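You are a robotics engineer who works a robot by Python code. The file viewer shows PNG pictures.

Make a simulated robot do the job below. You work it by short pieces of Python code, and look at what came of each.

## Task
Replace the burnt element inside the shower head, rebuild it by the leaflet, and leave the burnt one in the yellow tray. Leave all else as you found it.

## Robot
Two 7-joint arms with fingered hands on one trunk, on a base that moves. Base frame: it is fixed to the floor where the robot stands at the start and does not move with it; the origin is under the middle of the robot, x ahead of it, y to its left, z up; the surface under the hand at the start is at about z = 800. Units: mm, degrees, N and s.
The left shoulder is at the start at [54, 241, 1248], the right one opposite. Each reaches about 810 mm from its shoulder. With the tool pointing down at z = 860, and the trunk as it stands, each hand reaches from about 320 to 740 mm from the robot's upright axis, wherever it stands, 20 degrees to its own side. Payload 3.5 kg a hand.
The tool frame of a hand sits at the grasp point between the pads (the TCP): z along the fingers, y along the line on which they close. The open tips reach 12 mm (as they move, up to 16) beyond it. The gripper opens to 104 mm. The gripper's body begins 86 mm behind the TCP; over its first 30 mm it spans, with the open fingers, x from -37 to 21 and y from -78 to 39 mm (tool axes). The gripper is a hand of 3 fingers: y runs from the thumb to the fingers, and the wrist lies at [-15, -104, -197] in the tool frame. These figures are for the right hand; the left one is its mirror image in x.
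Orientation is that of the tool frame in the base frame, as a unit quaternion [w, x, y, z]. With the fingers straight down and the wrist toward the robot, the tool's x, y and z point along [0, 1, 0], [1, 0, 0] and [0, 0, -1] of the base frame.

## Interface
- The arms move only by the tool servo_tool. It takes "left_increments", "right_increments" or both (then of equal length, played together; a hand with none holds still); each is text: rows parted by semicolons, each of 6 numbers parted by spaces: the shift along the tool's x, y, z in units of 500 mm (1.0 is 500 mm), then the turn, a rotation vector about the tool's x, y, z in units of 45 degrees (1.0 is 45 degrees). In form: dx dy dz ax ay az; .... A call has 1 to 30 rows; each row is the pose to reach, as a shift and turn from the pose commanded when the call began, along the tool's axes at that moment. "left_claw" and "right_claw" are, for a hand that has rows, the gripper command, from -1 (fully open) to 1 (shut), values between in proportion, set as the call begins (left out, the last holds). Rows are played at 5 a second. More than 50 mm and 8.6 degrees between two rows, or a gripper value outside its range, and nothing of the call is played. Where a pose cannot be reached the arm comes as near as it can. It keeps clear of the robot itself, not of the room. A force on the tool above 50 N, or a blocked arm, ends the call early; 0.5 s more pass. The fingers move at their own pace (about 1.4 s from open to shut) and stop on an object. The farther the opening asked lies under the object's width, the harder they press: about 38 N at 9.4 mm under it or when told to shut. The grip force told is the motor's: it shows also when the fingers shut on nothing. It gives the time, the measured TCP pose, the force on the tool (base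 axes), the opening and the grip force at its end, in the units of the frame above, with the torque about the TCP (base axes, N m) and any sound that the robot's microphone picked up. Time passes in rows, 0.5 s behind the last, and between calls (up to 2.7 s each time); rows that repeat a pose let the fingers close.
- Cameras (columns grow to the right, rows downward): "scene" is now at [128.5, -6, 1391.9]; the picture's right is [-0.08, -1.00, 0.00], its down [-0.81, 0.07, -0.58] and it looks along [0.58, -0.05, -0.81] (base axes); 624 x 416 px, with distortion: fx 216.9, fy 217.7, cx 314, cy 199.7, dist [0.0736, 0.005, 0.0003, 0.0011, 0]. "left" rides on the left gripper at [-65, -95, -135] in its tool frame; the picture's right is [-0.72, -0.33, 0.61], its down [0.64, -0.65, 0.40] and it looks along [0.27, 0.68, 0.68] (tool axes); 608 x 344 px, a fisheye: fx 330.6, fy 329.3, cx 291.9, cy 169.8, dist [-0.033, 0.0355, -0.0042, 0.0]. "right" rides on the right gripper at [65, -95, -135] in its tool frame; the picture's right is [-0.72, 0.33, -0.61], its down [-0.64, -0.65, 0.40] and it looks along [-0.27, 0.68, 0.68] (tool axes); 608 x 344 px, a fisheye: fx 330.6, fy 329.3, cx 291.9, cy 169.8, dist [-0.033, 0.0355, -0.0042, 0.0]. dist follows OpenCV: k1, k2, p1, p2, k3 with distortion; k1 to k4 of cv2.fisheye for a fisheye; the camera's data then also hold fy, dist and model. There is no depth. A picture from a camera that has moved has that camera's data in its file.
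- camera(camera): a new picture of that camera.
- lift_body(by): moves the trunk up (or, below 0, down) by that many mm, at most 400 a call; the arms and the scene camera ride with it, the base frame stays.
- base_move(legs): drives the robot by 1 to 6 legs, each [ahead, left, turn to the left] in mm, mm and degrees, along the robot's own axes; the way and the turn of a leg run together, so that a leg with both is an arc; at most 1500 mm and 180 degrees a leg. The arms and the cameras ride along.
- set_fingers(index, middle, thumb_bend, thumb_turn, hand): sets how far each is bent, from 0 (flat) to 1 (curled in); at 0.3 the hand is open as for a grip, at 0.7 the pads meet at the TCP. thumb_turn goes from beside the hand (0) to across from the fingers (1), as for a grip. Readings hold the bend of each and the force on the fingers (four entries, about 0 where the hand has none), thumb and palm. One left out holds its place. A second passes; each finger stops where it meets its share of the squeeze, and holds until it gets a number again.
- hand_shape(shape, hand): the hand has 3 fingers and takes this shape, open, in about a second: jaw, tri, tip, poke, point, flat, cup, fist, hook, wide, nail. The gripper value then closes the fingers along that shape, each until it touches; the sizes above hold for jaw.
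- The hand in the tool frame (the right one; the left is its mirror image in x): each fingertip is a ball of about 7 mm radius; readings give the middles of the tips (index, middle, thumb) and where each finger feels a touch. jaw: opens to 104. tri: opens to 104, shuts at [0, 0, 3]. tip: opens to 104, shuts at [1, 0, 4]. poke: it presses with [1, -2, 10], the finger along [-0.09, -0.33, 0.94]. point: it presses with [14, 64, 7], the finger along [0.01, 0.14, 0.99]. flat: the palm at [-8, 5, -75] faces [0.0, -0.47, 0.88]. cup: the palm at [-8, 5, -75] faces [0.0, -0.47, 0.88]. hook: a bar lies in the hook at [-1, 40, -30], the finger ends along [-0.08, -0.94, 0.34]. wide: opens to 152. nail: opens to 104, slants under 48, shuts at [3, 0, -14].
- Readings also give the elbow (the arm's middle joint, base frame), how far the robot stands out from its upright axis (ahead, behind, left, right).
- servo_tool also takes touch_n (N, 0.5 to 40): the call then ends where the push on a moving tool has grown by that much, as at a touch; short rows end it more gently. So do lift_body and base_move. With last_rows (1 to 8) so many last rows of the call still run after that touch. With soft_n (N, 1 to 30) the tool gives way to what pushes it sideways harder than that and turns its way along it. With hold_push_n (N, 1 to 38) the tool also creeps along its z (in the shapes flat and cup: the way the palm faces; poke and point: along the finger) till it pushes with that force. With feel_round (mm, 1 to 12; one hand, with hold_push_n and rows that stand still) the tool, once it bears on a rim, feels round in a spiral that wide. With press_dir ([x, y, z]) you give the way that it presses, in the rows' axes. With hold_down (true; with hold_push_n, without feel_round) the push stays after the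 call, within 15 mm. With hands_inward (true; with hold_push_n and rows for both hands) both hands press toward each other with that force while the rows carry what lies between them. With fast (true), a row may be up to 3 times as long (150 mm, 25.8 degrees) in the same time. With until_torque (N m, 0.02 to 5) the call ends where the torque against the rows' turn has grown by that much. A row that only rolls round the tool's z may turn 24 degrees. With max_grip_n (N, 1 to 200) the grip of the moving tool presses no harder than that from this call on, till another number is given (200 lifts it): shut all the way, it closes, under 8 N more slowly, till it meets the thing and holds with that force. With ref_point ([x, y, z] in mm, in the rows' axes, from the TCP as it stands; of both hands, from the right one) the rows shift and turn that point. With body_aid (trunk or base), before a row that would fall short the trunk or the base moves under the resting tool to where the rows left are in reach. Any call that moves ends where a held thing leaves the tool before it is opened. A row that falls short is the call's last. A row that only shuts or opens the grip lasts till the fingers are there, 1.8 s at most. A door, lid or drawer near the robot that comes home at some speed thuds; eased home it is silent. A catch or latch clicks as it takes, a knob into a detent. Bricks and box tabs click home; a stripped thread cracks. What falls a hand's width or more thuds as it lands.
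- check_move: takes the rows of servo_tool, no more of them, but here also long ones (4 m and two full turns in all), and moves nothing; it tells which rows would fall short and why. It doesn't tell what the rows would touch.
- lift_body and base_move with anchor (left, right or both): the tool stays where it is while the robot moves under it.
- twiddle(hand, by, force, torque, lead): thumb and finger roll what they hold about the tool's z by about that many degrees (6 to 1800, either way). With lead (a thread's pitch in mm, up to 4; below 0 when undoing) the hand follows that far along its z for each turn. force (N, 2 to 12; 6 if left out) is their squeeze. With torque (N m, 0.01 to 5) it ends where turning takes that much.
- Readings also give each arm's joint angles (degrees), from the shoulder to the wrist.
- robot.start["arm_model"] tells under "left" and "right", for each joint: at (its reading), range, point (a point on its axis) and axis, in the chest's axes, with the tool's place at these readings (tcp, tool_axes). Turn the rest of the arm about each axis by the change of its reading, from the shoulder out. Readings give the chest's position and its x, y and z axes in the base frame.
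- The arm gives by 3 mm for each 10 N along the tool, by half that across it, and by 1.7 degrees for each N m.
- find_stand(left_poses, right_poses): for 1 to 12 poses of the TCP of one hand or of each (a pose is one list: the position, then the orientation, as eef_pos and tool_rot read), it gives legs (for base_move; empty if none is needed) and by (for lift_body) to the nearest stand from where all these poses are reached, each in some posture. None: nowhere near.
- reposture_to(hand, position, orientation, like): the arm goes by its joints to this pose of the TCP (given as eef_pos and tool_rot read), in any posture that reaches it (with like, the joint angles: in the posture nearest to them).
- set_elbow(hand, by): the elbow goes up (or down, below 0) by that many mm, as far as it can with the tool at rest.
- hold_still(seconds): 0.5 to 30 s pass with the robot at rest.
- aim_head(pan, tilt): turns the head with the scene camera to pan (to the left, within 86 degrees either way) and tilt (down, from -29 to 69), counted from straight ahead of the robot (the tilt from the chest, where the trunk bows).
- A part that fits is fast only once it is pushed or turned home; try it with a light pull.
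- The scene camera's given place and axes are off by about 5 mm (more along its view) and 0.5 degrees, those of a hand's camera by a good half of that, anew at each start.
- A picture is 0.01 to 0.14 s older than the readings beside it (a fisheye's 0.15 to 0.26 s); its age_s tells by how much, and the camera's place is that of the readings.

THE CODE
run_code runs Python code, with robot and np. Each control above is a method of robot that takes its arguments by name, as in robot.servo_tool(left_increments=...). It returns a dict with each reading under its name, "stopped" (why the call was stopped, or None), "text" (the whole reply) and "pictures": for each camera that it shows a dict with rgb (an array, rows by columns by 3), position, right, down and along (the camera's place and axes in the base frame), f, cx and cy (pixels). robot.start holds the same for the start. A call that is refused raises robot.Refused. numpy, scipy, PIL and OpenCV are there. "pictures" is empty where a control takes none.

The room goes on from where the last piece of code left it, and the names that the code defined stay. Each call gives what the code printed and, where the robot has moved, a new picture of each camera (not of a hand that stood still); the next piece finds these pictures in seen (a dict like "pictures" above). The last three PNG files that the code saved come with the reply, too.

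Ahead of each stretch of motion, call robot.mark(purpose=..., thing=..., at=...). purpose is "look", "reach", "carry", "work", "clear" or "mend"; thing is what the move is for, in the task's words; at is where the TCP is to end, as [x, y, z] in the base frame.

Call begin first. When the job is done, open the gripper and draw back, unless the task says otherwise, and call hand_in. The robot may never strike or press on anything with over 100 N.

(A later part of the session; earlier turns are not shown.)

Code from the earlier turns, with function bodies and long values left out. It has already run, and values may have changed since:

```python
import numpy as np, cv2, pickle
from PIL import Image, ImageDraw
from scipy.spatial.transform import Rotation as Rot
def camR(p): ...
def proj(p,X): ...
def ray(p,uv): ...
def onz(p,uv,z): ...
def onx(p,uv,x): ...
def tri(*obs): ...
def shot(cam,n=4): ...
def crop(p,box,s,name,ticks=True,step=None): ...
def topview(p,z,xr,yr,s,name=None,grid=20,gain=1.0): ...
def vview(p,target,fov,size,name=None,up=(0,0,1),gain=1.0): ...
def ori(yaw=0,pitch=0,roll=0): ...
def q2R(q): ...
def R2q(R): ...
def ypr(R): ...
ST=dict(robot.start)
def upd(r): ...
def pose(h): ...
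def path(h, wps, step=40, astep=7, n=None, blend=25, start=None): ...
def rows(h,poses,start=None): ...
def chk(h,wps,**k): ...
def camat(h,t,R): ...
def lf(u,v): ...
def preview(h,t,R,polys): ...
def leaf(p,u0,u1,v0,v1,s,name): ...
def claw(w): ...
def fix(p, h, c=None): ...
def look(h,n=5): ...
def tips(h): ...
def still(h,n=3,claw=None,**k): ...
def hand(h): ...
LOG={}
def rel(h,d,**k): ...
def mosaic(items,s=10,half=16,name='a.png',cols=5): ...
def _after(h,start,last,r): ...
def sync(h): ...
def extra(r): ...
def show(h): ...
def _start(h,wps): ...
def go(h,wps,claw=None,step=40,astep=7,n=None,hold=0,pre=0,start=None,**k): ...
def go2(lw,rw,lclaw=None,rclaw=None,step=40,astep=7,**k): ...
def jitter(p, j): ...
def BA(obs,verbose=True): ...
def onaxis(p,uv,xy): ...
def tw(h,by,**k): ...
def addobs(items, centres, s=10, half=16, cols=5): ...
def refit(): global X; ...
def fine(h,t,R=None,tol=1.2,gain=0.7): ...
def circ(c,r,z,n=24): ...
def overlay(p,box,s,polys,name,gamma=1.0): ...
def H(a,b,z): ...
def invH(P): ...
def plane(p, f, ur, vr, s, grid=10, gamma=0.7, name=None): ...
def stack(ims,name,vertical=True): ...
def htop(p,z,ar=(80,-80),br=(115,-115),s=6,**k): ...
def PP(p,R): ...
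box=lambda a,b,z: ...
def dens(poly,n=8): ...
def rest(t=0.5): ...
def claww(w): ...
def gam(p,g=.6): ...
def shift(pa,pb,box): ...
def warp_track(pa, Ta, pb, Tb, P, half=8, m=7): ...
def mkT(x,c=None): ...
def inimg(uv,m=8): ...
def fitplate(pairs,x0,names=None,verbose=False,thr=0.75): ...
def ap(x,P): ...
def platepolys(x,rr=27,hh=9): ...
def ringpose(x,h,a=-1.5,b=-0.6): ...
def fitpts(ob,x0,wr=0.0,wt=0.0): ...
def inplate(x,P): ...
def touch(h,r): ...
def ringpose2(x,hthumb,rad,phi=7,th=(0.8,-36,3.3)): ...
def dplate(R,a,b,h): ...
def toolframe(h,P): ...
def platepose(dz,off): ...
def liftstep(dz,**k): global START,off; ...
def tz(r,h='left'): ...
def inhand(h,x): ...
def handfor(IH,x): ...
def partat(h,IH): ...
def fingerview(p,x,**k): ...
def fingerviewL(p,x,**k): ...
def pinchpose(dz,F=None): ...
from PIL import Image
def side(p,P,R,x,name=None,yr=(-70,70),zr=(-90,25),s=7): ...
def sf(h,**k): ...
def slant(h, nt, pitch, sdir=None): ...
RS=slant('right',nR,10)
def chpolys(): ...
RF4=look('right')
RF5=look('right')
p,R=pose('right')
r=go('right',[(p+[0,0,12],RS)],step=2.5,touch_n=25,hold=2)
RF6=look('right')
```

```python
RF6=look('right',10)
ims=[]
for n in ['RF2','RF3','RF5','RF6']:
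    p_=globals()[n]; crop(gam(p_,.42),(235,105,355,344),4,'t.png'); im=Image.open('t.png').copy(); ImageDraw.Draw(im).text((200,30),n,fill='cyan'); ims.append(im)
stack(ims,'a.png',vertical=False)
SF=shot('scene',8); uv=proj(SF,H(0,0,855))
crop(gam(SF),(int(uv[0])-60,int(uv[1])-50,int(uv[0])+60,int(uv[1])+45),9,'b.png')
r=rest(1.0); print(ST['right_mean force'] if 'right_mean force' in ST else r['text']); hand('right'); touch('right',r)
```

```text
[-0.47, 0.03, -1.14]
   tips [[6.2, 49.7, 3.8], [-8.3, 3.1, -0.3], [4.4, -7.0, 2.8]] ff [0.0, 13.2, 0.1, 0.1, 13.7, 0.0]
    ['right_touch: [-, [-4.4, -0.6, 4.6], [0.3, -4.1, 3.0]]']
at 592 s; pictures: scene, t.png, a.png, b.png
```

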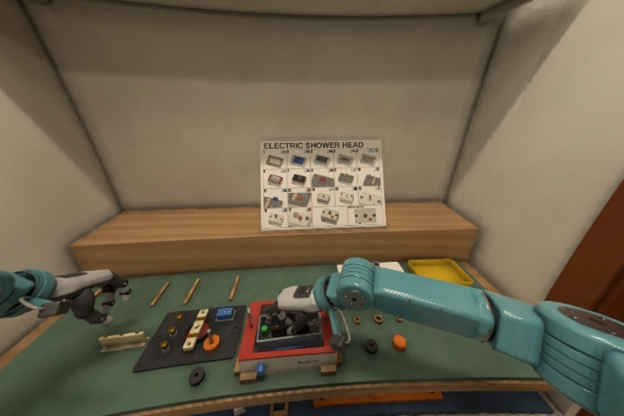

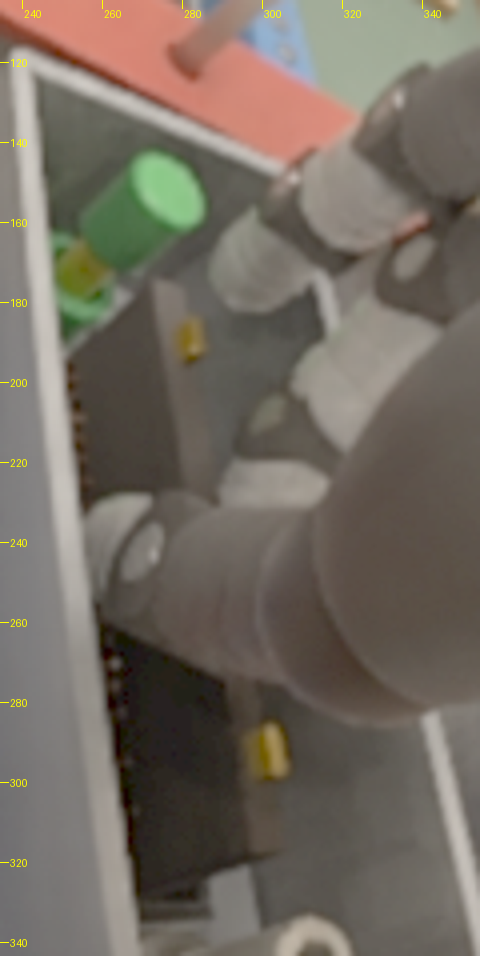

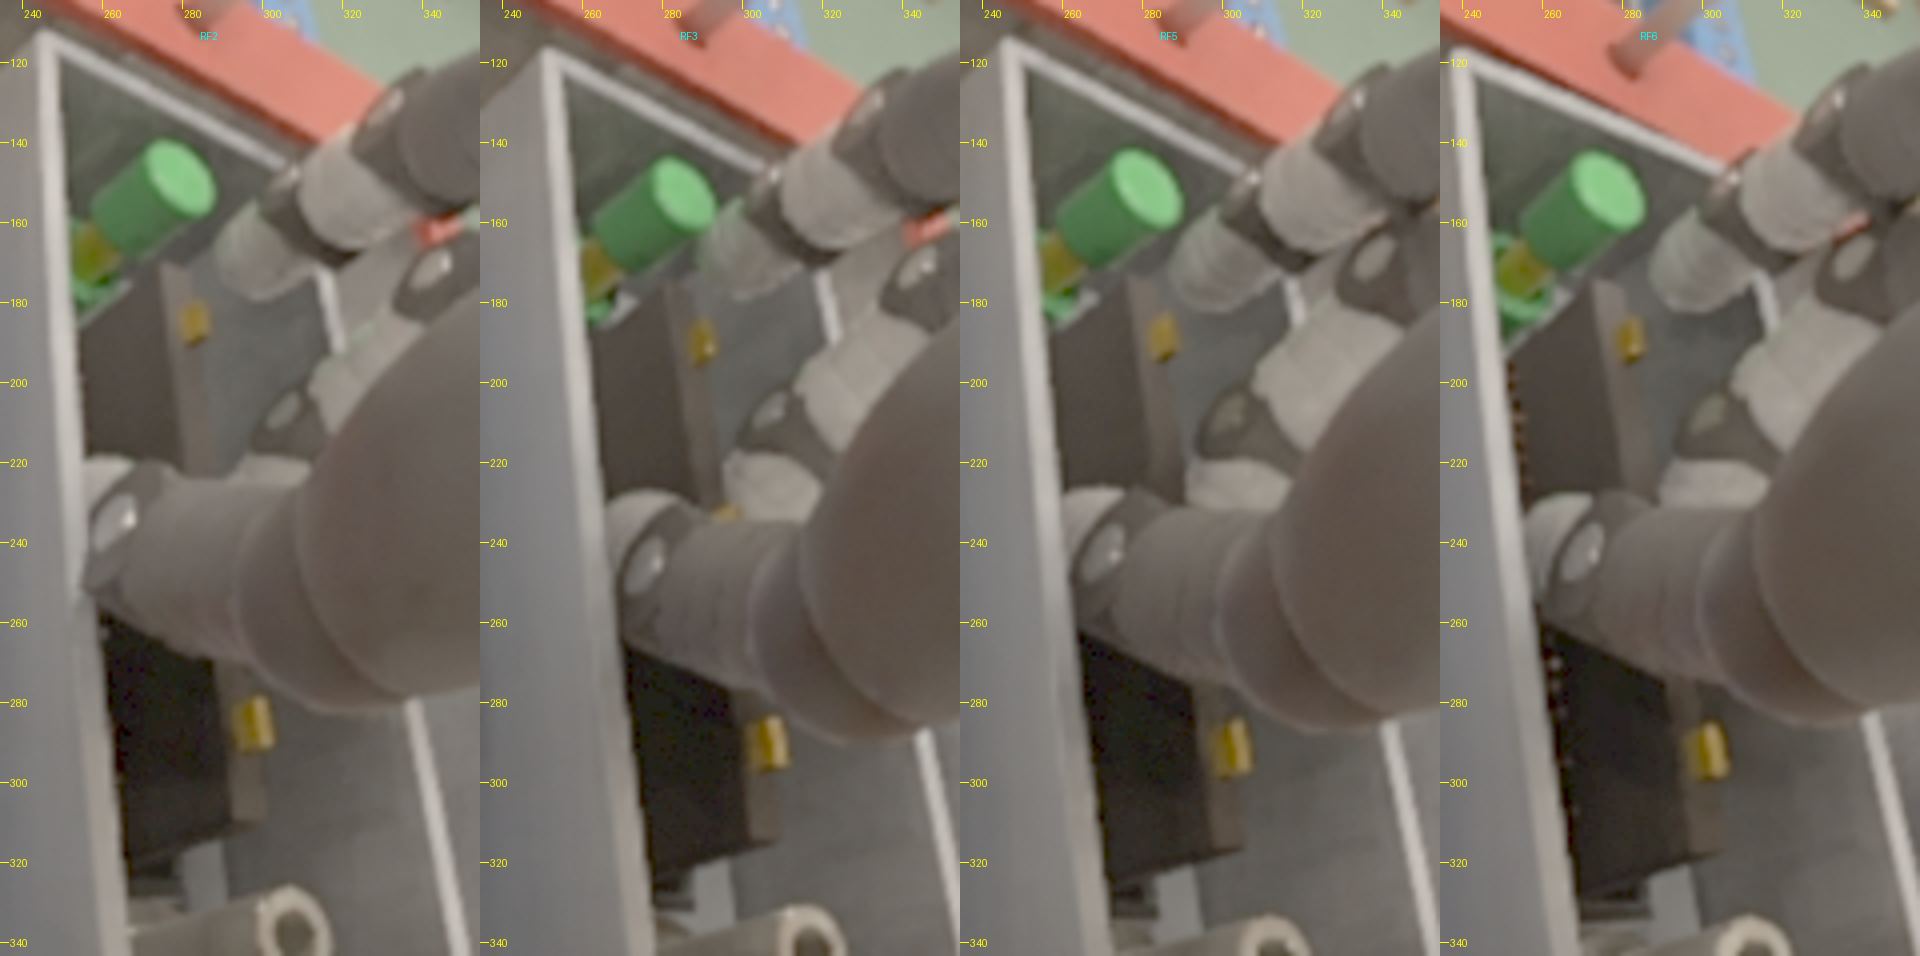

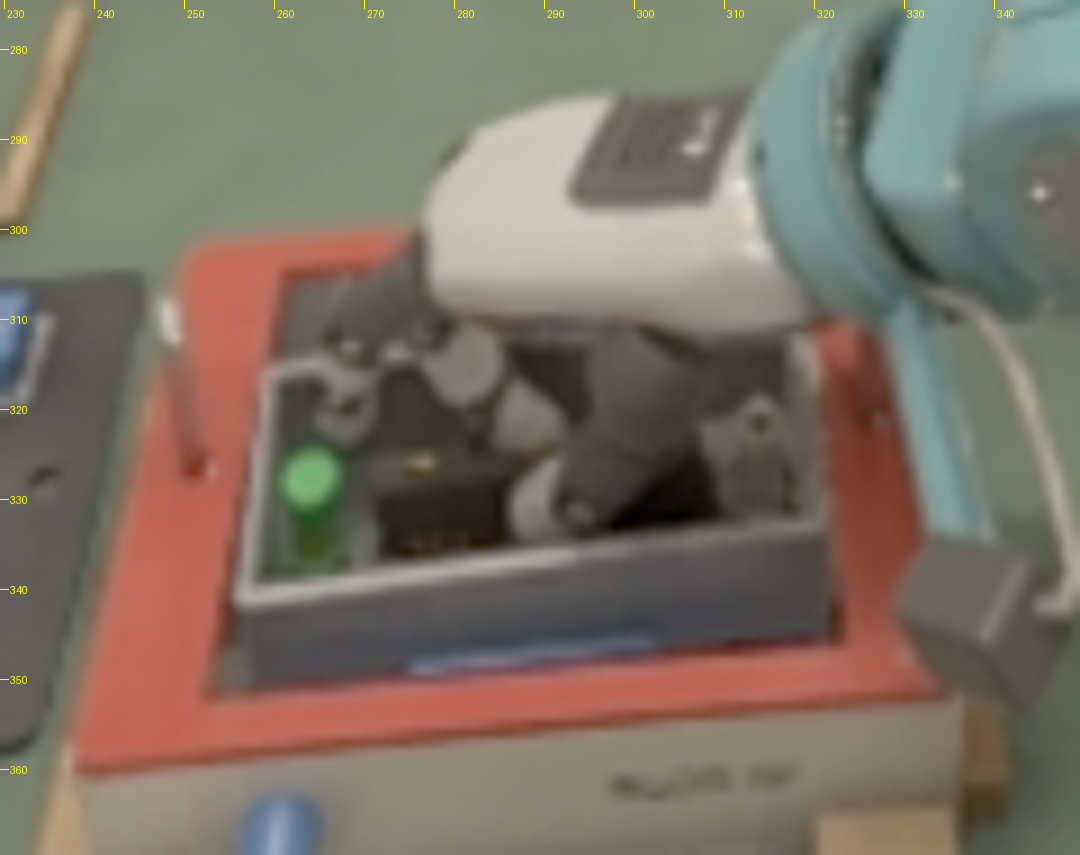

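```python
p,R=pose('right')
pg,Rg,_=LOG['burnt_grip']
robot.mark(purpose='mend',thing='chamber',at=list(np.round(pg+[0.5,0,1],1)))
r=go('right',[(pg+[0.5,0,0.5],RS)],step=2.5,touch_n=5,hold=2)
hand('right'); touch('right',r); print(np.array([invH(q) for q in tips('right')]))
rest(0.5); show('right')
RF7=look('right')
overlay(RF7,(160,90,400,344),4,chpolys(),'c.png',0.5)
PT=np.array([-14,64,7.])
for yaw,pit in [(-30,20),(-45,20),(-55,20),(-45,10),(-60,10)]:
    Rl=ori(yaw,pit,0); tl=H(-28,24,861)-Rl@PT
    print(yaw,pit,np.round(tl,1)); pl_,Rl0=pose('left')
    chk('left',[(np.array([480,230,960.]),ori(yaw,pit,0)),(tl+[-10,10,40],Rl),(tl,Rl)],step=45,astep=8)
```

```text
right p [529.6   9.9 851.6] ypr [62.5 11.3 -0.7] F [0.8, 0.4, 3.1] T [0.0, 0.04, -0.05] w 41.2 g 14.8 | t 593.6
   tips [[6.2, 49.7, 3.8], [-8.3, 3.1, -0.3], [4.0, -6.1, 3.2]] ff [0.0, 15.2, 0.1, 0.0, 13.8, 0.0]
    ['right_touch: [-, [-5.3, 0.2, 2.8], [0.0, -3.7, 4.1]]']
[[ 12.   48.2 857.5]
 [  5.3  -0.  852.6]
 [ -9.4  -2.3 847.2]]
right p [529.5   9.9 851.6] ypr [62.5 11.3 -0.7] F [2.1, 1.4, 3.4] T [0.0, 0.04, -0.01] w 41.2 g 14.4 | t 594.1
-30 20 [458.9  77.4 845.7]
left every row is in reach
left fingertips at the last pose, as now bent (base frame): [[494.0, 51.0, 857.0], [475.0, 81.0, 846.0], [446.0, 74.0, 839.0]]
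-45 20 [471.7  88.1 845.7]
left every row is in reach
left fingertips at the last pose, as now bent (base frame): [[498.0, 53.0, 857.0], [488.0, 88.0, 846.0], [458.0, 88.0, 839.0]]
-55 20 [481.6  93.3 845.7]
left every row is in reach
left fingertips at the last pose, as now bent (base frame): [[501.0, 54.0, 857.0], [497.0, 90.0, 846.0], [468.0, 95.0, 839.0]]
-45 10 [470.5  89.4 856.8]
left every row is in reach
left fingertips at the last pose, as now bent (base frame): [[498.0, 53.0, 861.0], [486.0, 89.0, 855.0], [456.0, 90.0, 852.0]]
-60 10 [486.   96.7 856.8]
left every row is in reach
left fingertips at the last pose, as now bent (base frame): [[503.0, 55.0, 861.0], [501.0, 92.0, 855.0], [472.0, 101.0, 852.0]]
at 594 s; pictures: scene, right, c.png
```

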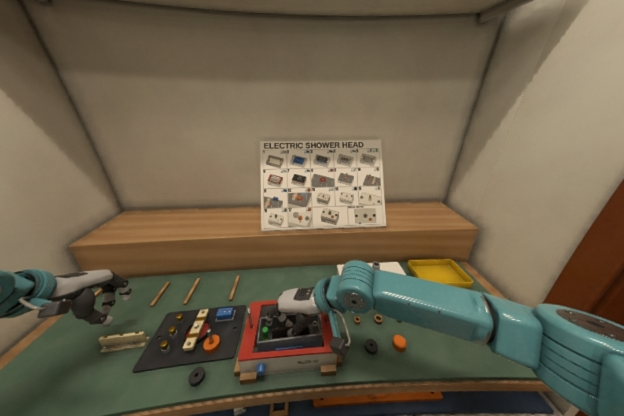

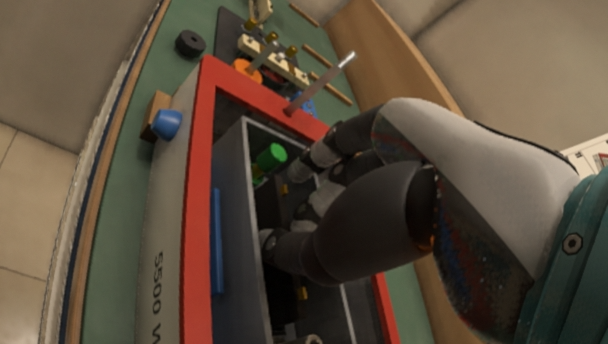

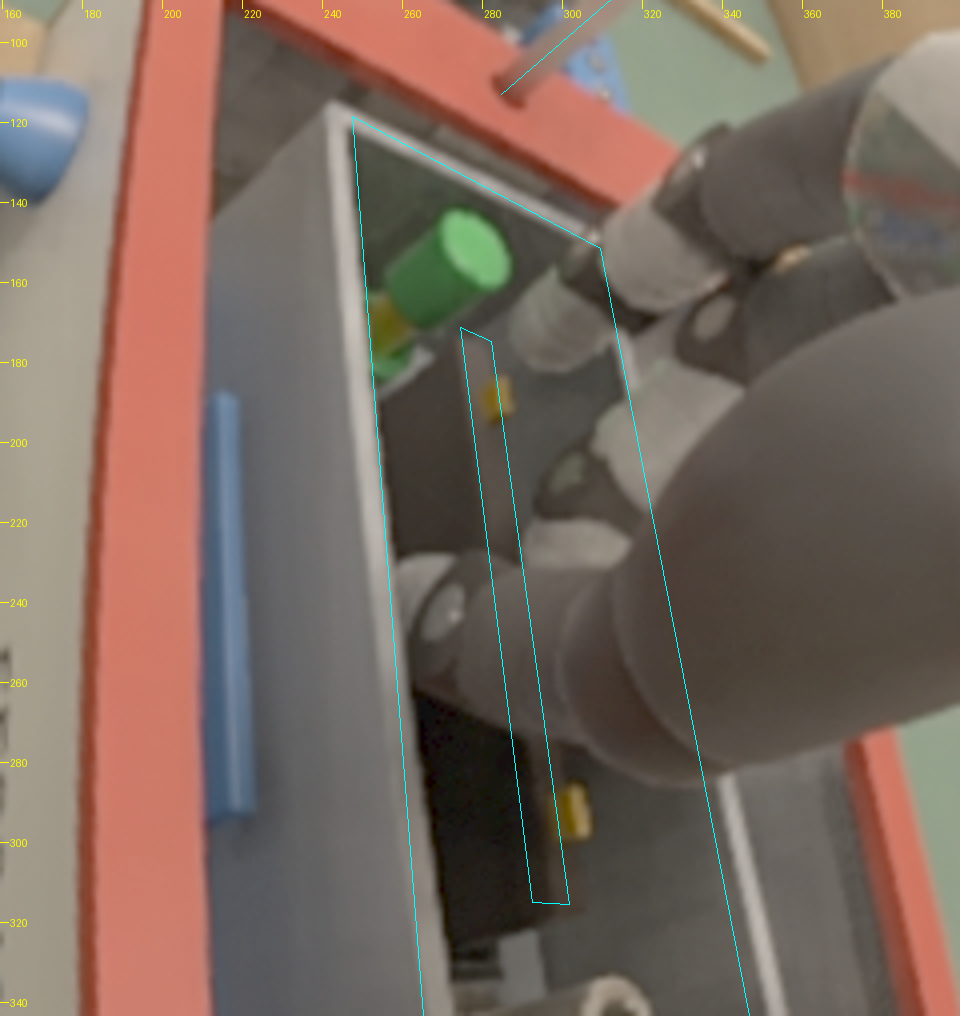

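```python
robot.mark(purpose='reach',thing='chamber',at=[480,90,865])
r=upd(robot.hand_shape(shape='point',hand='left')); show('left'); hand('left'); print(ST['left_bend']); extra(r)
LF3=look('left')
Image.fromarray(gam(LF3)['rgb']).resize((1216,688),Image.BICUBIC).save('a.png')
def boxd(q,lo,hi): return np.linalg.norm(np.maximum(0,np.maximum(lo-q,q-hi)),axis=-1)
lo,hi=np.array([-28,-52,-129.]),np.array([28,41,-12.])
stud=np.array([[536.3,93.6,z] for z in np.linspace(867,928,20)])
for yaw in (-30,-45,-60,-75):
  for pit in (0,6):
    for rol in (-25,-15,0,15,25):
        Rl=ori(yaw,pit,rol); tl=H(-28,26,861)-Rl@PT
        q=(stud-tl)@Rl
        cs=np.array([[x,y,-12] for x in(-28,20) for y in(-25,41)])@Rl.T+tl
        f=Rl@np.array([0,.14,.99])
        if f[0]>0.15: print(yaw,pit,rol,'finger',np.round(f,2),'stud',np.round(boxd(q,lo,hi).min()),'low',np.round(cs[:,2].min()),'cam',np.round(invH(tl+Rl@np.array([-65,-95,-135]))))
```

```text
left p [572.5 385.1 914.8] ypr [-2.4  0.1 -0.2] F [0.3, -0.3, -0.4] T [0.0, 0.05, 0.02] w 0.0 g 0.1 | t 595.7
   tips [[-14.0, 65.4, -1.2], [10.4, -7.1, -53.7], [-17.1, 35.3, -27.2]] ff [0.0, 0.0, 0.1, 0.0, 0.0, 0.0]
[0.27, 0.98, 0.96, 0.6]
-30 0 15 finger [ 0.2  0.1 -1. ] stud 36.0 low 876.0 cam [-209.   24.  985.]
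-30 0 25 finger [ 0.3  0.3 -0.9] stud 40.0 low 872.0 cam [-218.    6.  968.]
-30 6 0 finger [ 0.2 -0.1 -1. ] stud 32.0 low 871.0 cam [-205.   61.  986.]
-30 6 15 finger [ 0.3  0.1 -0.9] stud 37.0 low 866.0 cam [-219.   29.  968.]
-30 6 25 finger [ 0.4  0.2 -0.9] stud 42.0 low 863.0 cam [-227.   11.  951.]
-45 0 15 finger [ 0.3  0.1 -1. ] stud 27.0 low 876.0 cam [-203.   71.  985.]
-45 0 25 finger [ 0.4  0.2 -0.9] stud 32.0 low 872.0 cam [-217.   56.  968.]
-45 6 0 finger [ 0.2 -0.2 -1. ] stud 21.0 low 871.0 cam [-190.  106.  986.]
-45 6 15 finger [ 0.3  0.  -0.9] stud 27.0 low 866.0 cam [-212.   79.  968.]
-45 6 25 finger [ 0.5  0.1 -0.9] stud 33.0 low 863.0 cam [-224.   63.  951.]
-60 0 15 finger [ 0.3  0.  -1. ] stud 19.0 low 876.0 cam [-186.  114.  985.]
-60 0 25 finger [ 0.4  0.1 -0.9] stud 25.0 low 872.0 cam [-203.  104.  968.]
-60 6 15 finger [ 0.3 -0.1 -0.9] stud 19.0 low 866.0 cam [-192.  125.  968.]
-60 6 25 finger [ 0.5  0.  -0.9] stud 25.0 low 863.0 cam [-208.  112.  951.]
-75 0 15 finger [ 0.3 -0.1 -1. ] stud 8.0 low 876.0 cam [-157.  152.  985.]
-75 0 25 finger [ 0.4 -0.  -0.9] stud 14.0 low 872.0 cam [-177.  146.  968.]
-75 6 15 finger [ 0.3 -0.2 -0.9] stud 8.0 low 866.0 cam [-161.  164.  968.]
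-75 6 25 finger [ 0.5 -0.1 -0.9] stud 14.0 low 863.0 cam [-180.  156.  951.]
at 596 s; pictures: scene, left, a.png
```

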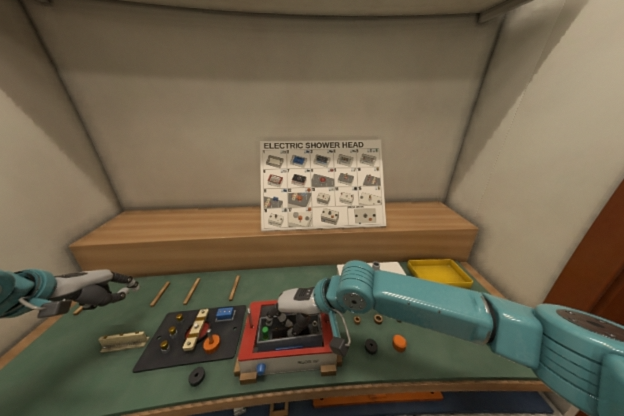

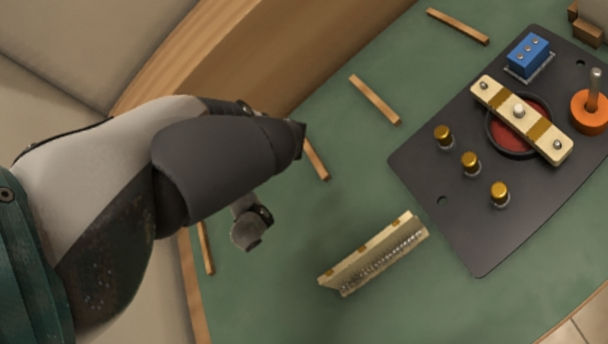

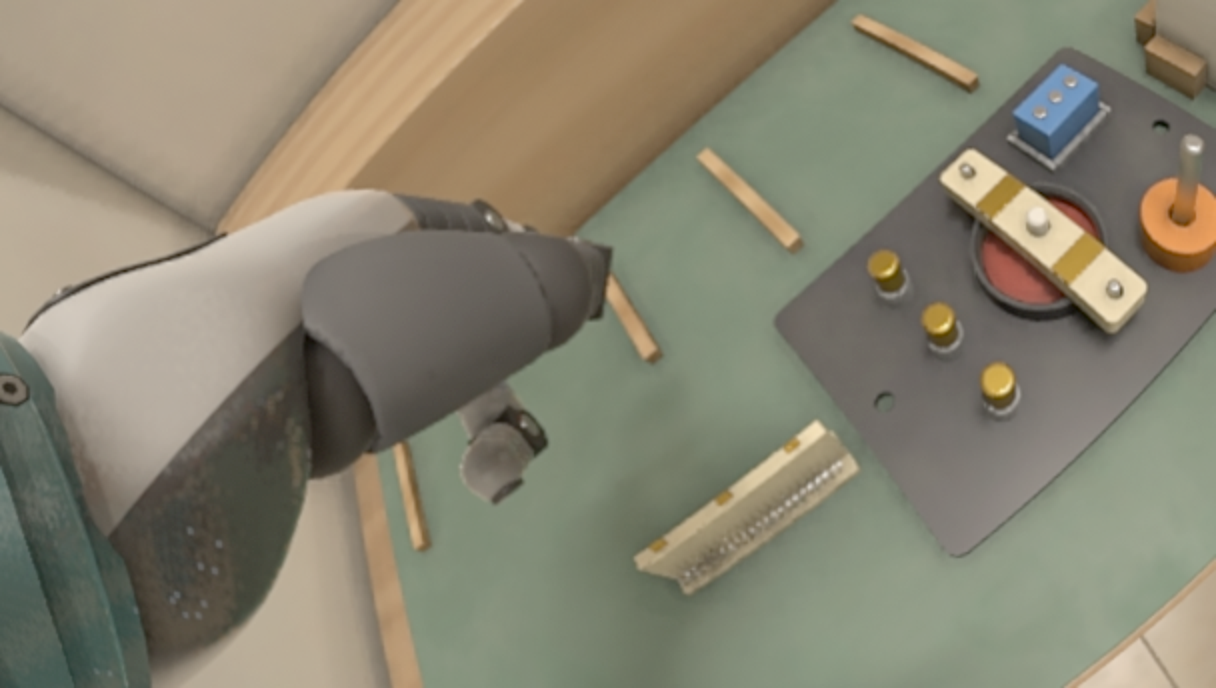

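```python
IT=np.array([-14,65.4,-1.2])
RH=ori(-50,4,20); fd=RH@np.array([0,.14,.99]); print(fd)
def ipose(P,R): return (np.array(P,float)-R@IT,R)
w1=ipose([505,170,925],ori(-35,3,12)); w2=ipose(H(-40,45,905),RH); w3=ipose(H(-29,27,869)-fd*14,RH)
chk('left',[w1,w2,w3,ipose(H(-29,27,866),RH)],step=45,astep=8)
robot.mark(purpose='reach',thing='chamber',at=list(np.round(w3[0],1)))
r=go('left',[w1,w2,w3],step=38,hold=2)
print(np.array([invH(q) for q in tips('left')])); show('right'); hand('right')
RF8=look('right'); LF4=look('left')
overlay(RF8,(120,40,400,344),3.4,[[tips('left')[0]]]+chpolys(),'a.png',0.55)
overlay(LF4,(150,0,520,344),3,[[tips('left')[0]]]+chpolys(),'b.png',0.55)
htop(RF8,861,ar=(50,-60),br=(85,-65),s=7,gamma=.5,name='c.png')
```

```text
[ 0.4  0.1 -0.9]
left every row is in reach
left fingertips at the last pose, as now bent (base frame): [[504.0, 38.0, 865.0], [459.0, 99.0, 918.0], [473.0, 55.0, 886.0]]
left p [468.7  96.4 880.9] ypr [-50.1   4.4  20. ] F [-0.2, 0.2, -0.6] T [-0.01, 0.04, -0.02] w 0.0 g 0.0 | t 598.3
[[-35.3  30.5 881.1]
 [-83.1  86.7 936.8]
 [-67.2  47.1 902.7]]
right p [529.4  10.  851.5] ypr [62.5 11.3 -0.7] F [2.1, 0.7, 2.9] T [-0.04, 0.02, 0.02] w 41.2 g 14.3 | t 598.3
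   tips [[6.2, 49.7, 3.8], [-8.3, 3.1, -0.3], [4.0, -6.1, 3.2]] ff [0.0, 15.5, 0.0, 0.0, 14.2, 0.0]
at 598 s; pictures: scene, left, a.png, b.png, c.png
```

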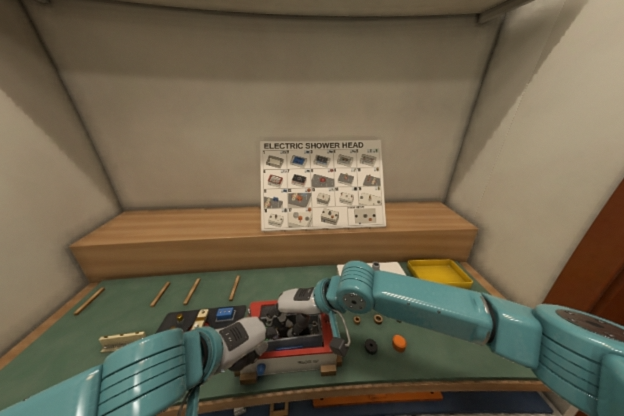

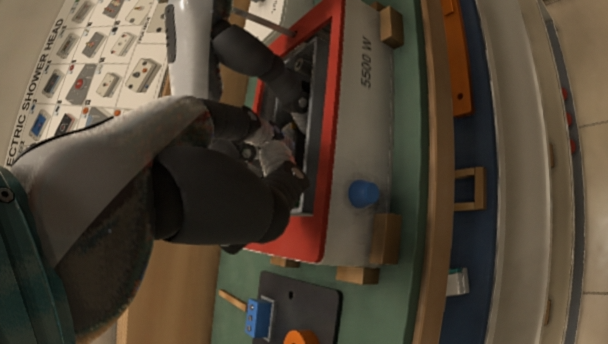

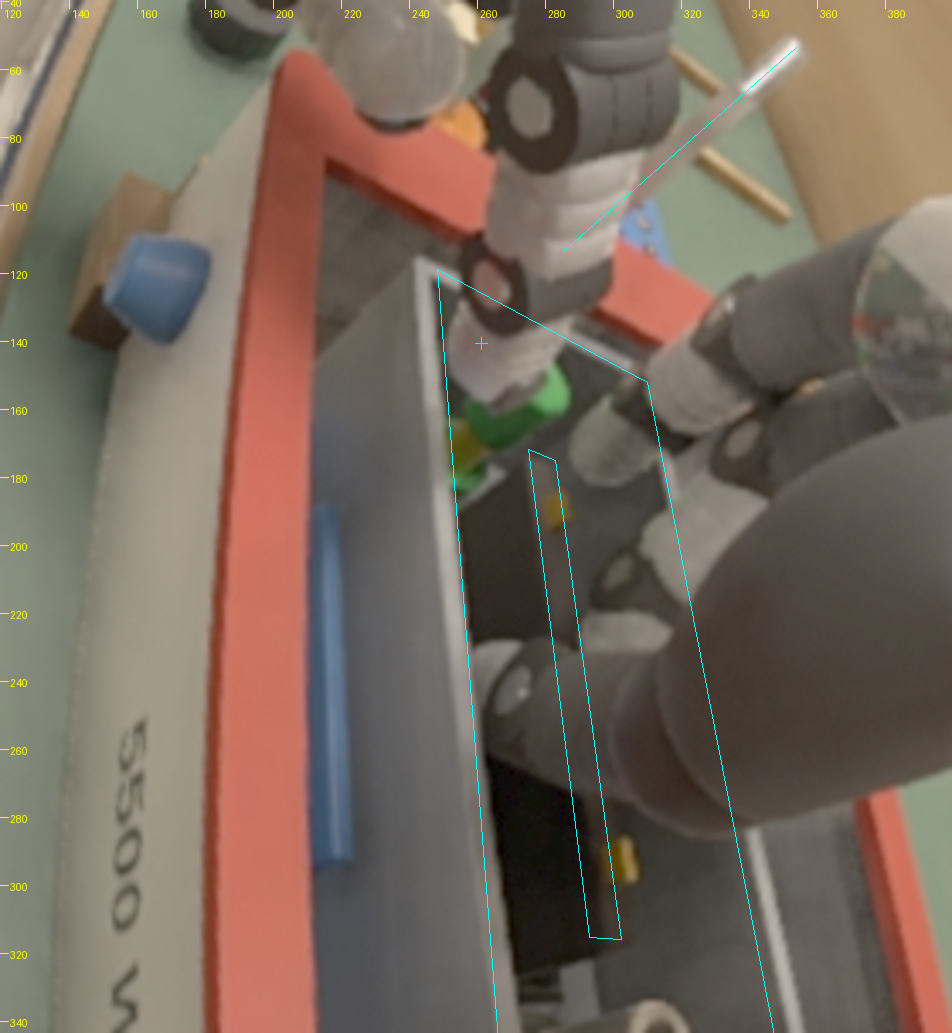

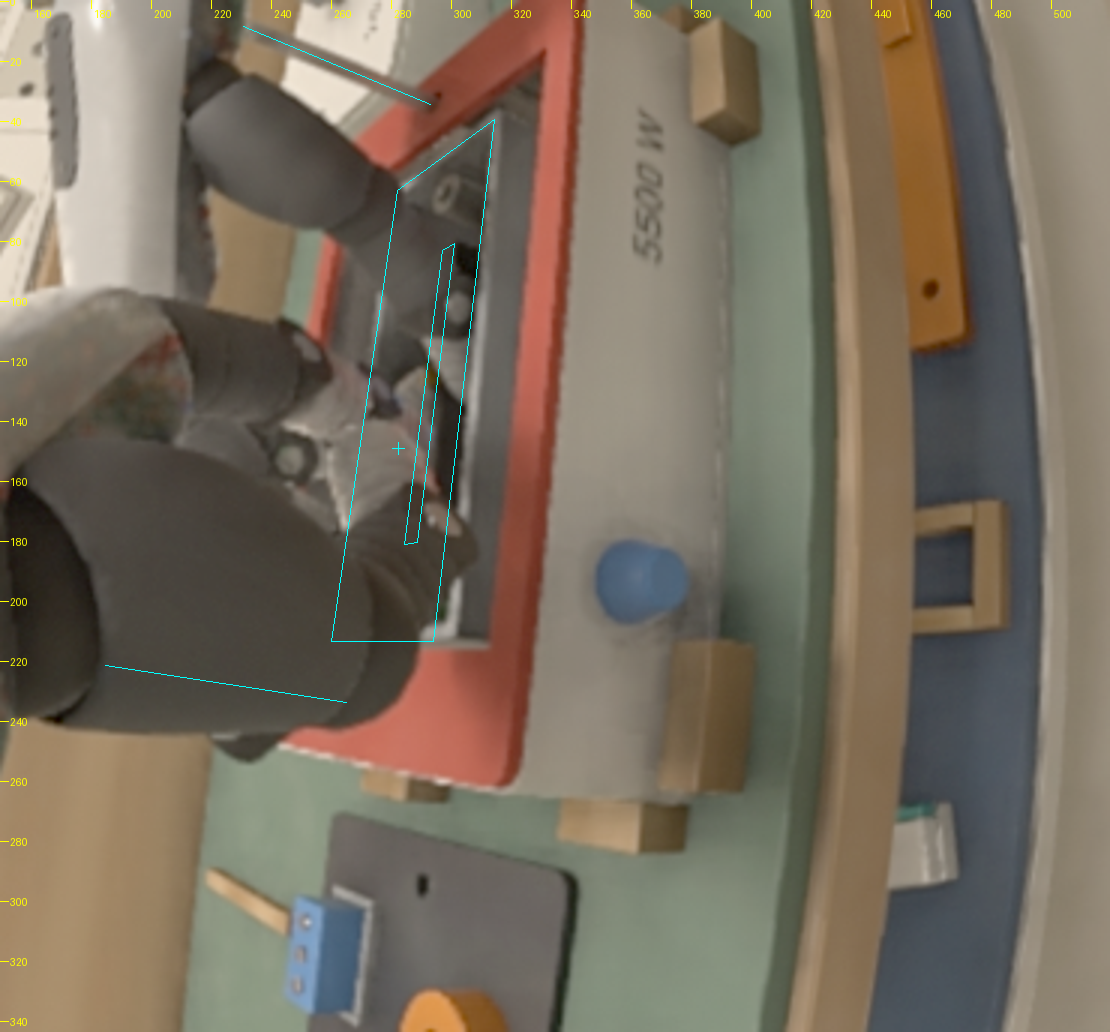

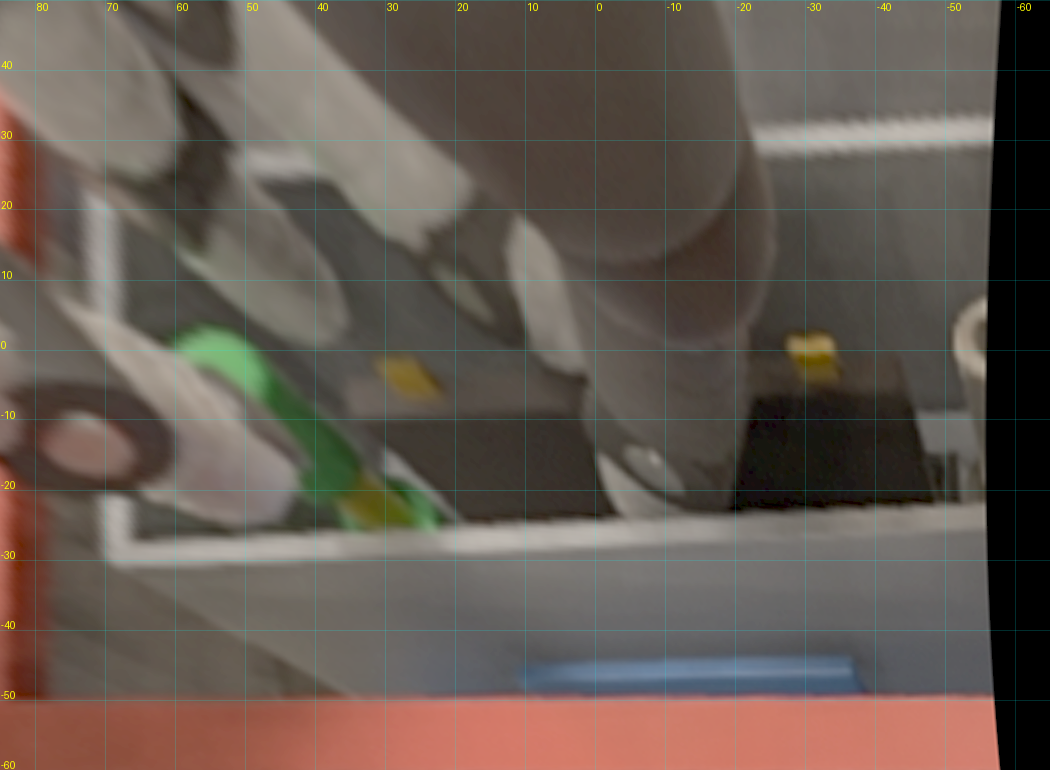

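```python
w=ipose(H(-31,24,874),RH); w2=ipose(H(-30.5,24,865),RH)
robot.mark(purpose='work',thing='chamber',at=list(np.round(w2[0],1)))
r=go('left',[w,w2],step=4,touch_n=3)
hand('left'); touch('left',r); print(invH(tips('left')[0]))
RF9=look('right')
overlay(RF9,(180,100,340,300),5,[[tips('left')[0]]],'a.png',0.55)
show('right')
```

```text
left p [471.   93.4 866.3] ypr [-50.1   4.1  20.2] F [-0.6, -0.4, -0.2] T [-0.06, 0.0, 0.0] w 0.0 g 0.0 | t 600.3
   >> stopped in row 6 (left hand): the force on the tool changed by as much as was asked; the commanded pose now lies on the row's line, as far along as the tool got
   tips [[-13.2, 61.9, 0.0], [9.9, -7.4, -56.7], [-16.7, 29.9, -26.9]] ff [0.6, 0.1, 0.0, 0.1, 0.0, 0.0]
    ['left_touch: [[-15.7, 66.1, 5.8], -, -]']
[-32.8  27.6 866.2]
right p [529.2   9.9 851.6] ypr [62.5 11.1 -0.6] F [1.1, 0.4, -0.1] T [0.01, 0.04, 0.01] w 41.2 g 14.3 | t 600.3
at 600 s; pictures: scene, left, a.png
```

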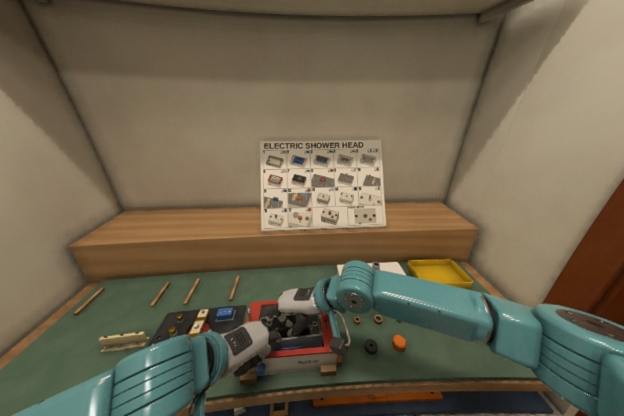

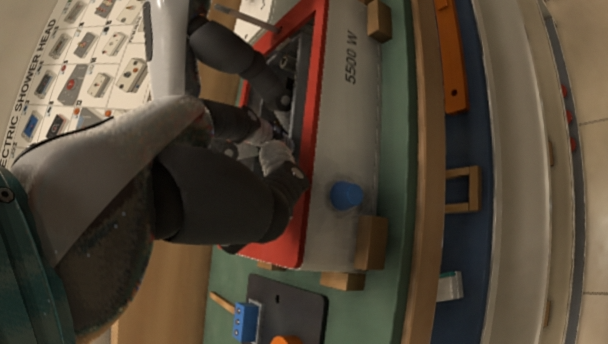

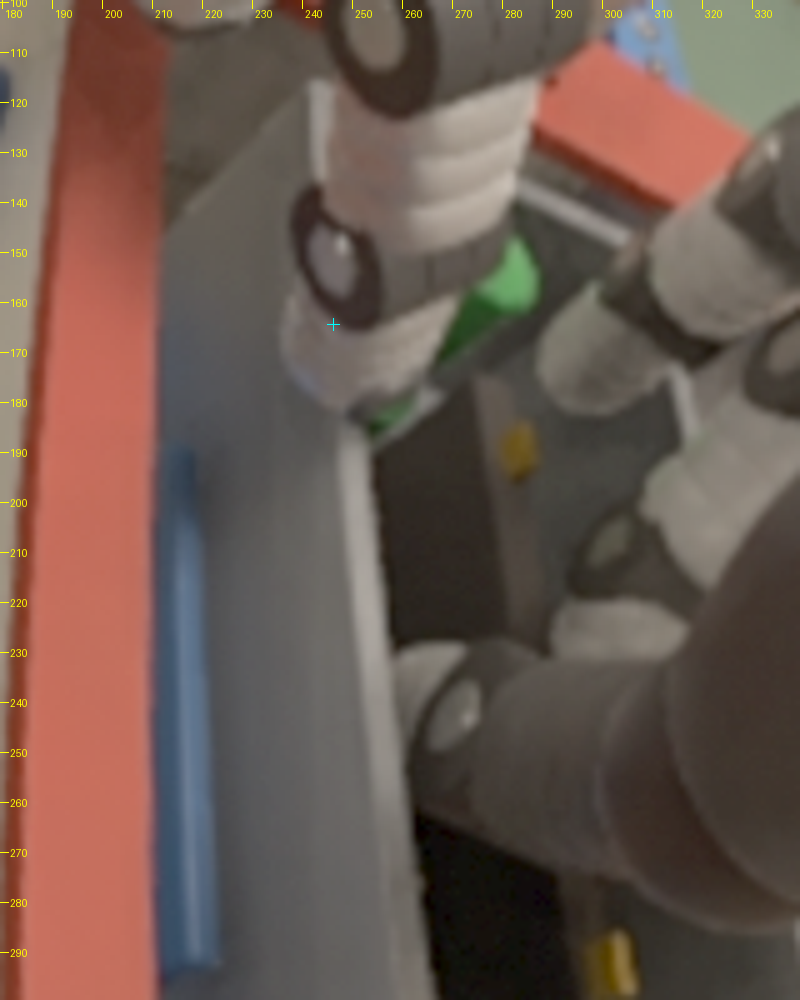

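```python
p,R=pose('left'); pd=R.T@np.array([0.28,0,-0.96])
robot.mark(purpose='work',thing='chamber',at=list(np.round(p+[1,0,-3],1)))
r=still('left',6,hold_push_n=18,hold_down=True,press_dir=[float(x) for x in pd])
hand('left'); touch('left',r); print(invH(tips('left')[0])); show('right'); hand('right')
RG0=look('right')
overlay(RG0,(180,100,340,344),4,[[tips('left')[0]]],'a.png',0.55)
```

```text
left p [472.7  90.4 864.3] ypr [-50.8   6.2  19.6] F [-8.1, 6.3, 15.2] T [-0.93, -0.43, -0.31] w 96.4 g 0.2 | t 601.8
   tips [[-12.8, 62.4, -0.2], [9.9, -7.4, -56.7], [-16.7, 29.9, -26.9]] ff [16.6, 0.0, 0.0, 0.0, 0.1, 0.0]
    ['left_touch: [[-18.3, 67.2, 5.3], -, -]']
[-31.2  24.2 866.9]
right p [529.7   9.5 851.6] ypr [62.5 11.3 -0.9] F [3.8, -0.2, 0.1] T [0.04, 0.01, -0.03] w 41.2 g 16.0 | t 601.8
   tips [[6.2, 49.7, 3.8], [-8.3, 3.1, -0.3], [4.0, -6.1, 3.2]] ff [0.1, 17.6, 0.0, 0.0, 13.5, 0.0]
at 602 s; pictures: scene, left, a.png
```

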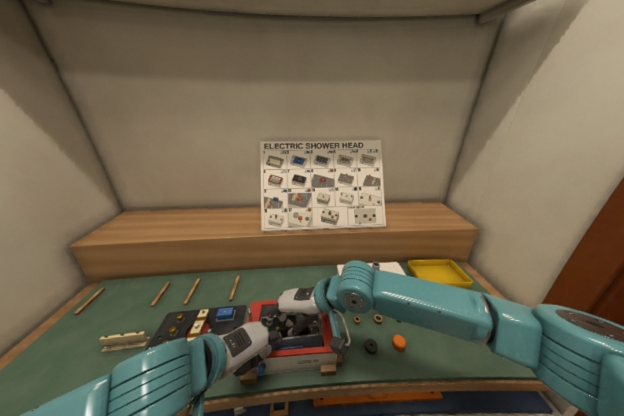

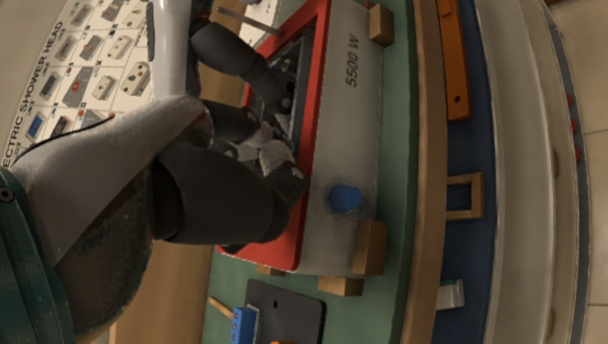

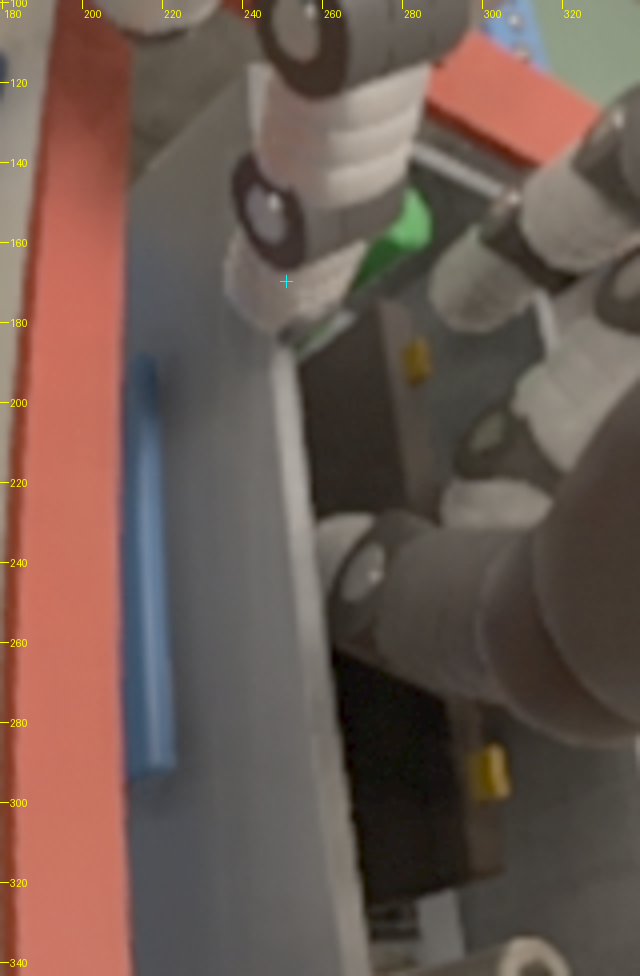

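```python
p,R=pose('right')
robot.mark(purpose='work',thing='burnt element',at=list(np.round(p+[0.5,0,10],1)))
r=go('right',[(p+[0.7,0,10],RS)],step=2,touch_n=14,hold=1)
hand('right'); touch('right',r); print(np.array([invH(q) for q in tips('right')])); show('left'); hand('left')
RG1=look('right')
overlay(RG1,(180,100,360,344),4,[[tips('left')[0]]],'a.png',0.55)
```

```text
right p [532.5   9.9 860.4] ypr [62.6 11.4 -0.8] F [-1.2, 0.5, -0.3] T [0.0, -0.01, -0.05] w 44.4 g 11.9 | t 604.8
   >> heard: pop
   tips [[6.2, 49.7, 3.8], [-8.3, 3.1, -0.3], [2.7, -8.7, 4.1]] ff [0.0, 11.0, 0.0, 0.0, 11.5, 0.0]
    ['right_touch: [-, [-4.7, -1.4, 5.4], [-1.1, -4.5, 3.4]]']
[[ 14.8  48.4 866.4]
 [  8.2   0.1 861.4]
 [ -6.3  -4.9 854.6]]
left p [474.2  88.6 862.8] ypr [-51.    6.8  19.6] F [-5.6, 2.2, 16.8] T [-1.14, -0.56, -0.35] w 0.1 g 0.0 | t 604.8
   tips [[-14.1, 64.0, -0.7], [9.9, -7.4, -56.7], [-16.7, 29.9, -26.9]] ff [18.9, 0.1, 0.1, 0.0, 0.0, 0.0]
at 605 s; pictures: scene, right, left, a.png
```

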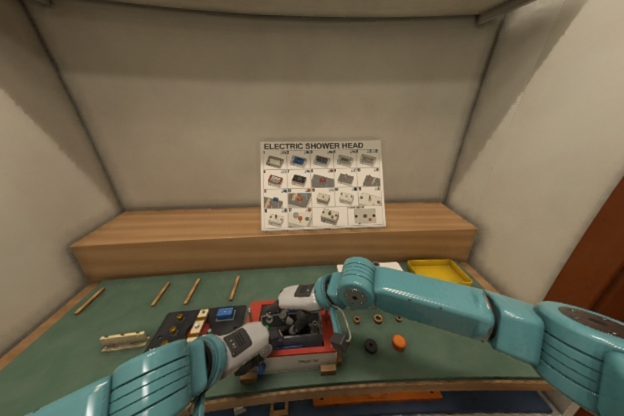

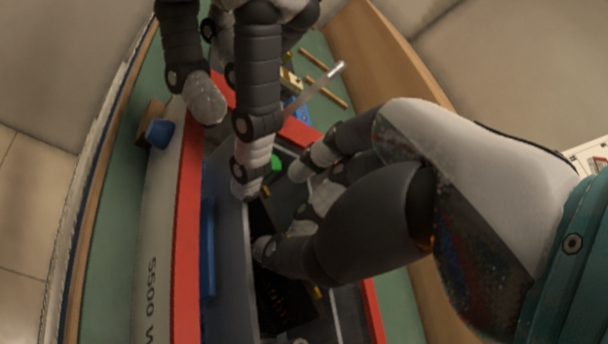

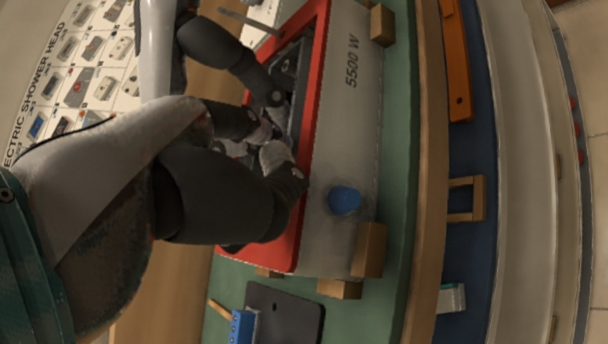

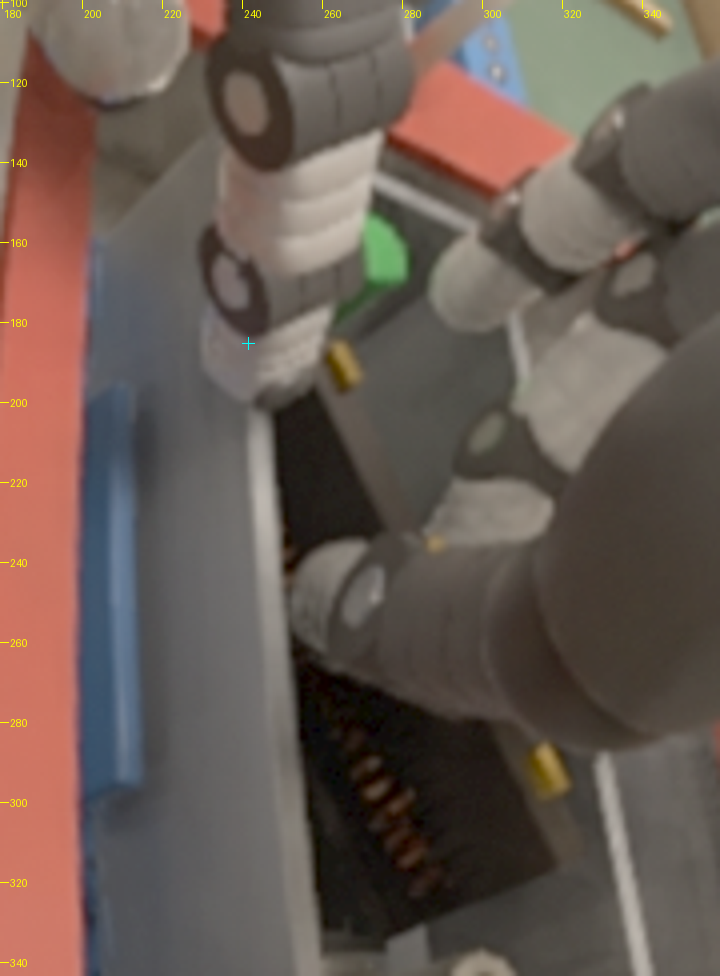

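```python
from scipy.optimize import least_squares
RG1=look('right',10)
crop(gam(RG1,.4),(235,170,345,344),7,'a.png')
p,R=pose('right')
def fitel(pic,obs,x0,extra_=None):
    def f(x):
        Rm=Rot.from_euler('ZYX',x[3:],degrees=True).as_matrix()
        res=[(proj(pic,x[:3]+Rm@np.array(P))-np.array(uv)) for P,uv in obs]
        res=np.concatenate(res)
        if extra_: res=np.concatenate([res,extra_(x[:3],Rm)])
        return res
    s=least_squares(f,x0); return s.x,s.fun
tm=p+R@np.array([-4.7,-1.4,5.4]); tt=p+R@np.array([-1.1,-4.5,3.4])
obs=[((0,30,2),(265.5,190.5)),((0,0,2),(289,236)),((0,-30,2),(316,292)),((-3,-42,0),(317.5,316.5)),((3,-42,0),(325,313)),((-3,-42,-21),(283,329.5))]
x,res=fitel(RG1,obs,np.r_[H(0,0,864),10,0,0],lambda c,Rm:np.array([(Rm.T@((tm+tt)/2-c))[0]*2]))
print(invH(x[:3]),x[3:],res)
Rm=Rot.from_euler('ZYX',x[3:],degrees=True).as_matrix()
print('touch in element',Rm.T@(tm-x[:3]),Rm.T@(tt-x[:3]))
def elpolys(c,Rm):
    A=[[(-3,-42,0),(3,-42,0),(3,42,0),(-3,42,0),(-3,-42,0)],[(-10,-42,-25),(10,-42,-25),(10,42,-25),(-10,42,-25),(-10,-42,-25)],[(-3,-42,0),(-3,-42,-21),(-10,-42,-21),(-10,-42,-25)],[(-3,42,0),(-3,42,-21),(-10,42,-21),(-10,42,-25)]]
    return [np.array(a,float)@Rm.T+c for a in A]
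for a in elpolys(x[:3],Rm)[:2]: print(np.array([invH(q) for q in a[:4]]))
overlay(RG1,(235,150,345,344),6,elpolys(x[:3],Rm),'b.png',0.4)
```

```text
[  1.4  -1.1 861.5] [17.4 14.  -3.4] [ 1.9  1.1  0.6  3.8 -2.2 -0.9  0.7 -2.  -2.2 -0.9  2.2 -1.1  1.8]
touch in element [ 3.5 -0.6 -6. ] [-1.7 -0.5 -5.9]
[[ 13.4 -41.4 864.6]
 [ 18.9 -39.4 863.2]
 [-10.5  39.1 858.3]
 [-16.   37.2 859.8]]
[[  1.8 -47.1 842.1]
 [ 20.1 -40.5 837.3]
 [ -9.3  38.  832.4]
 [-27.6  31.4 837.3]]
at 605 s; pictures: a.png, b.png
```

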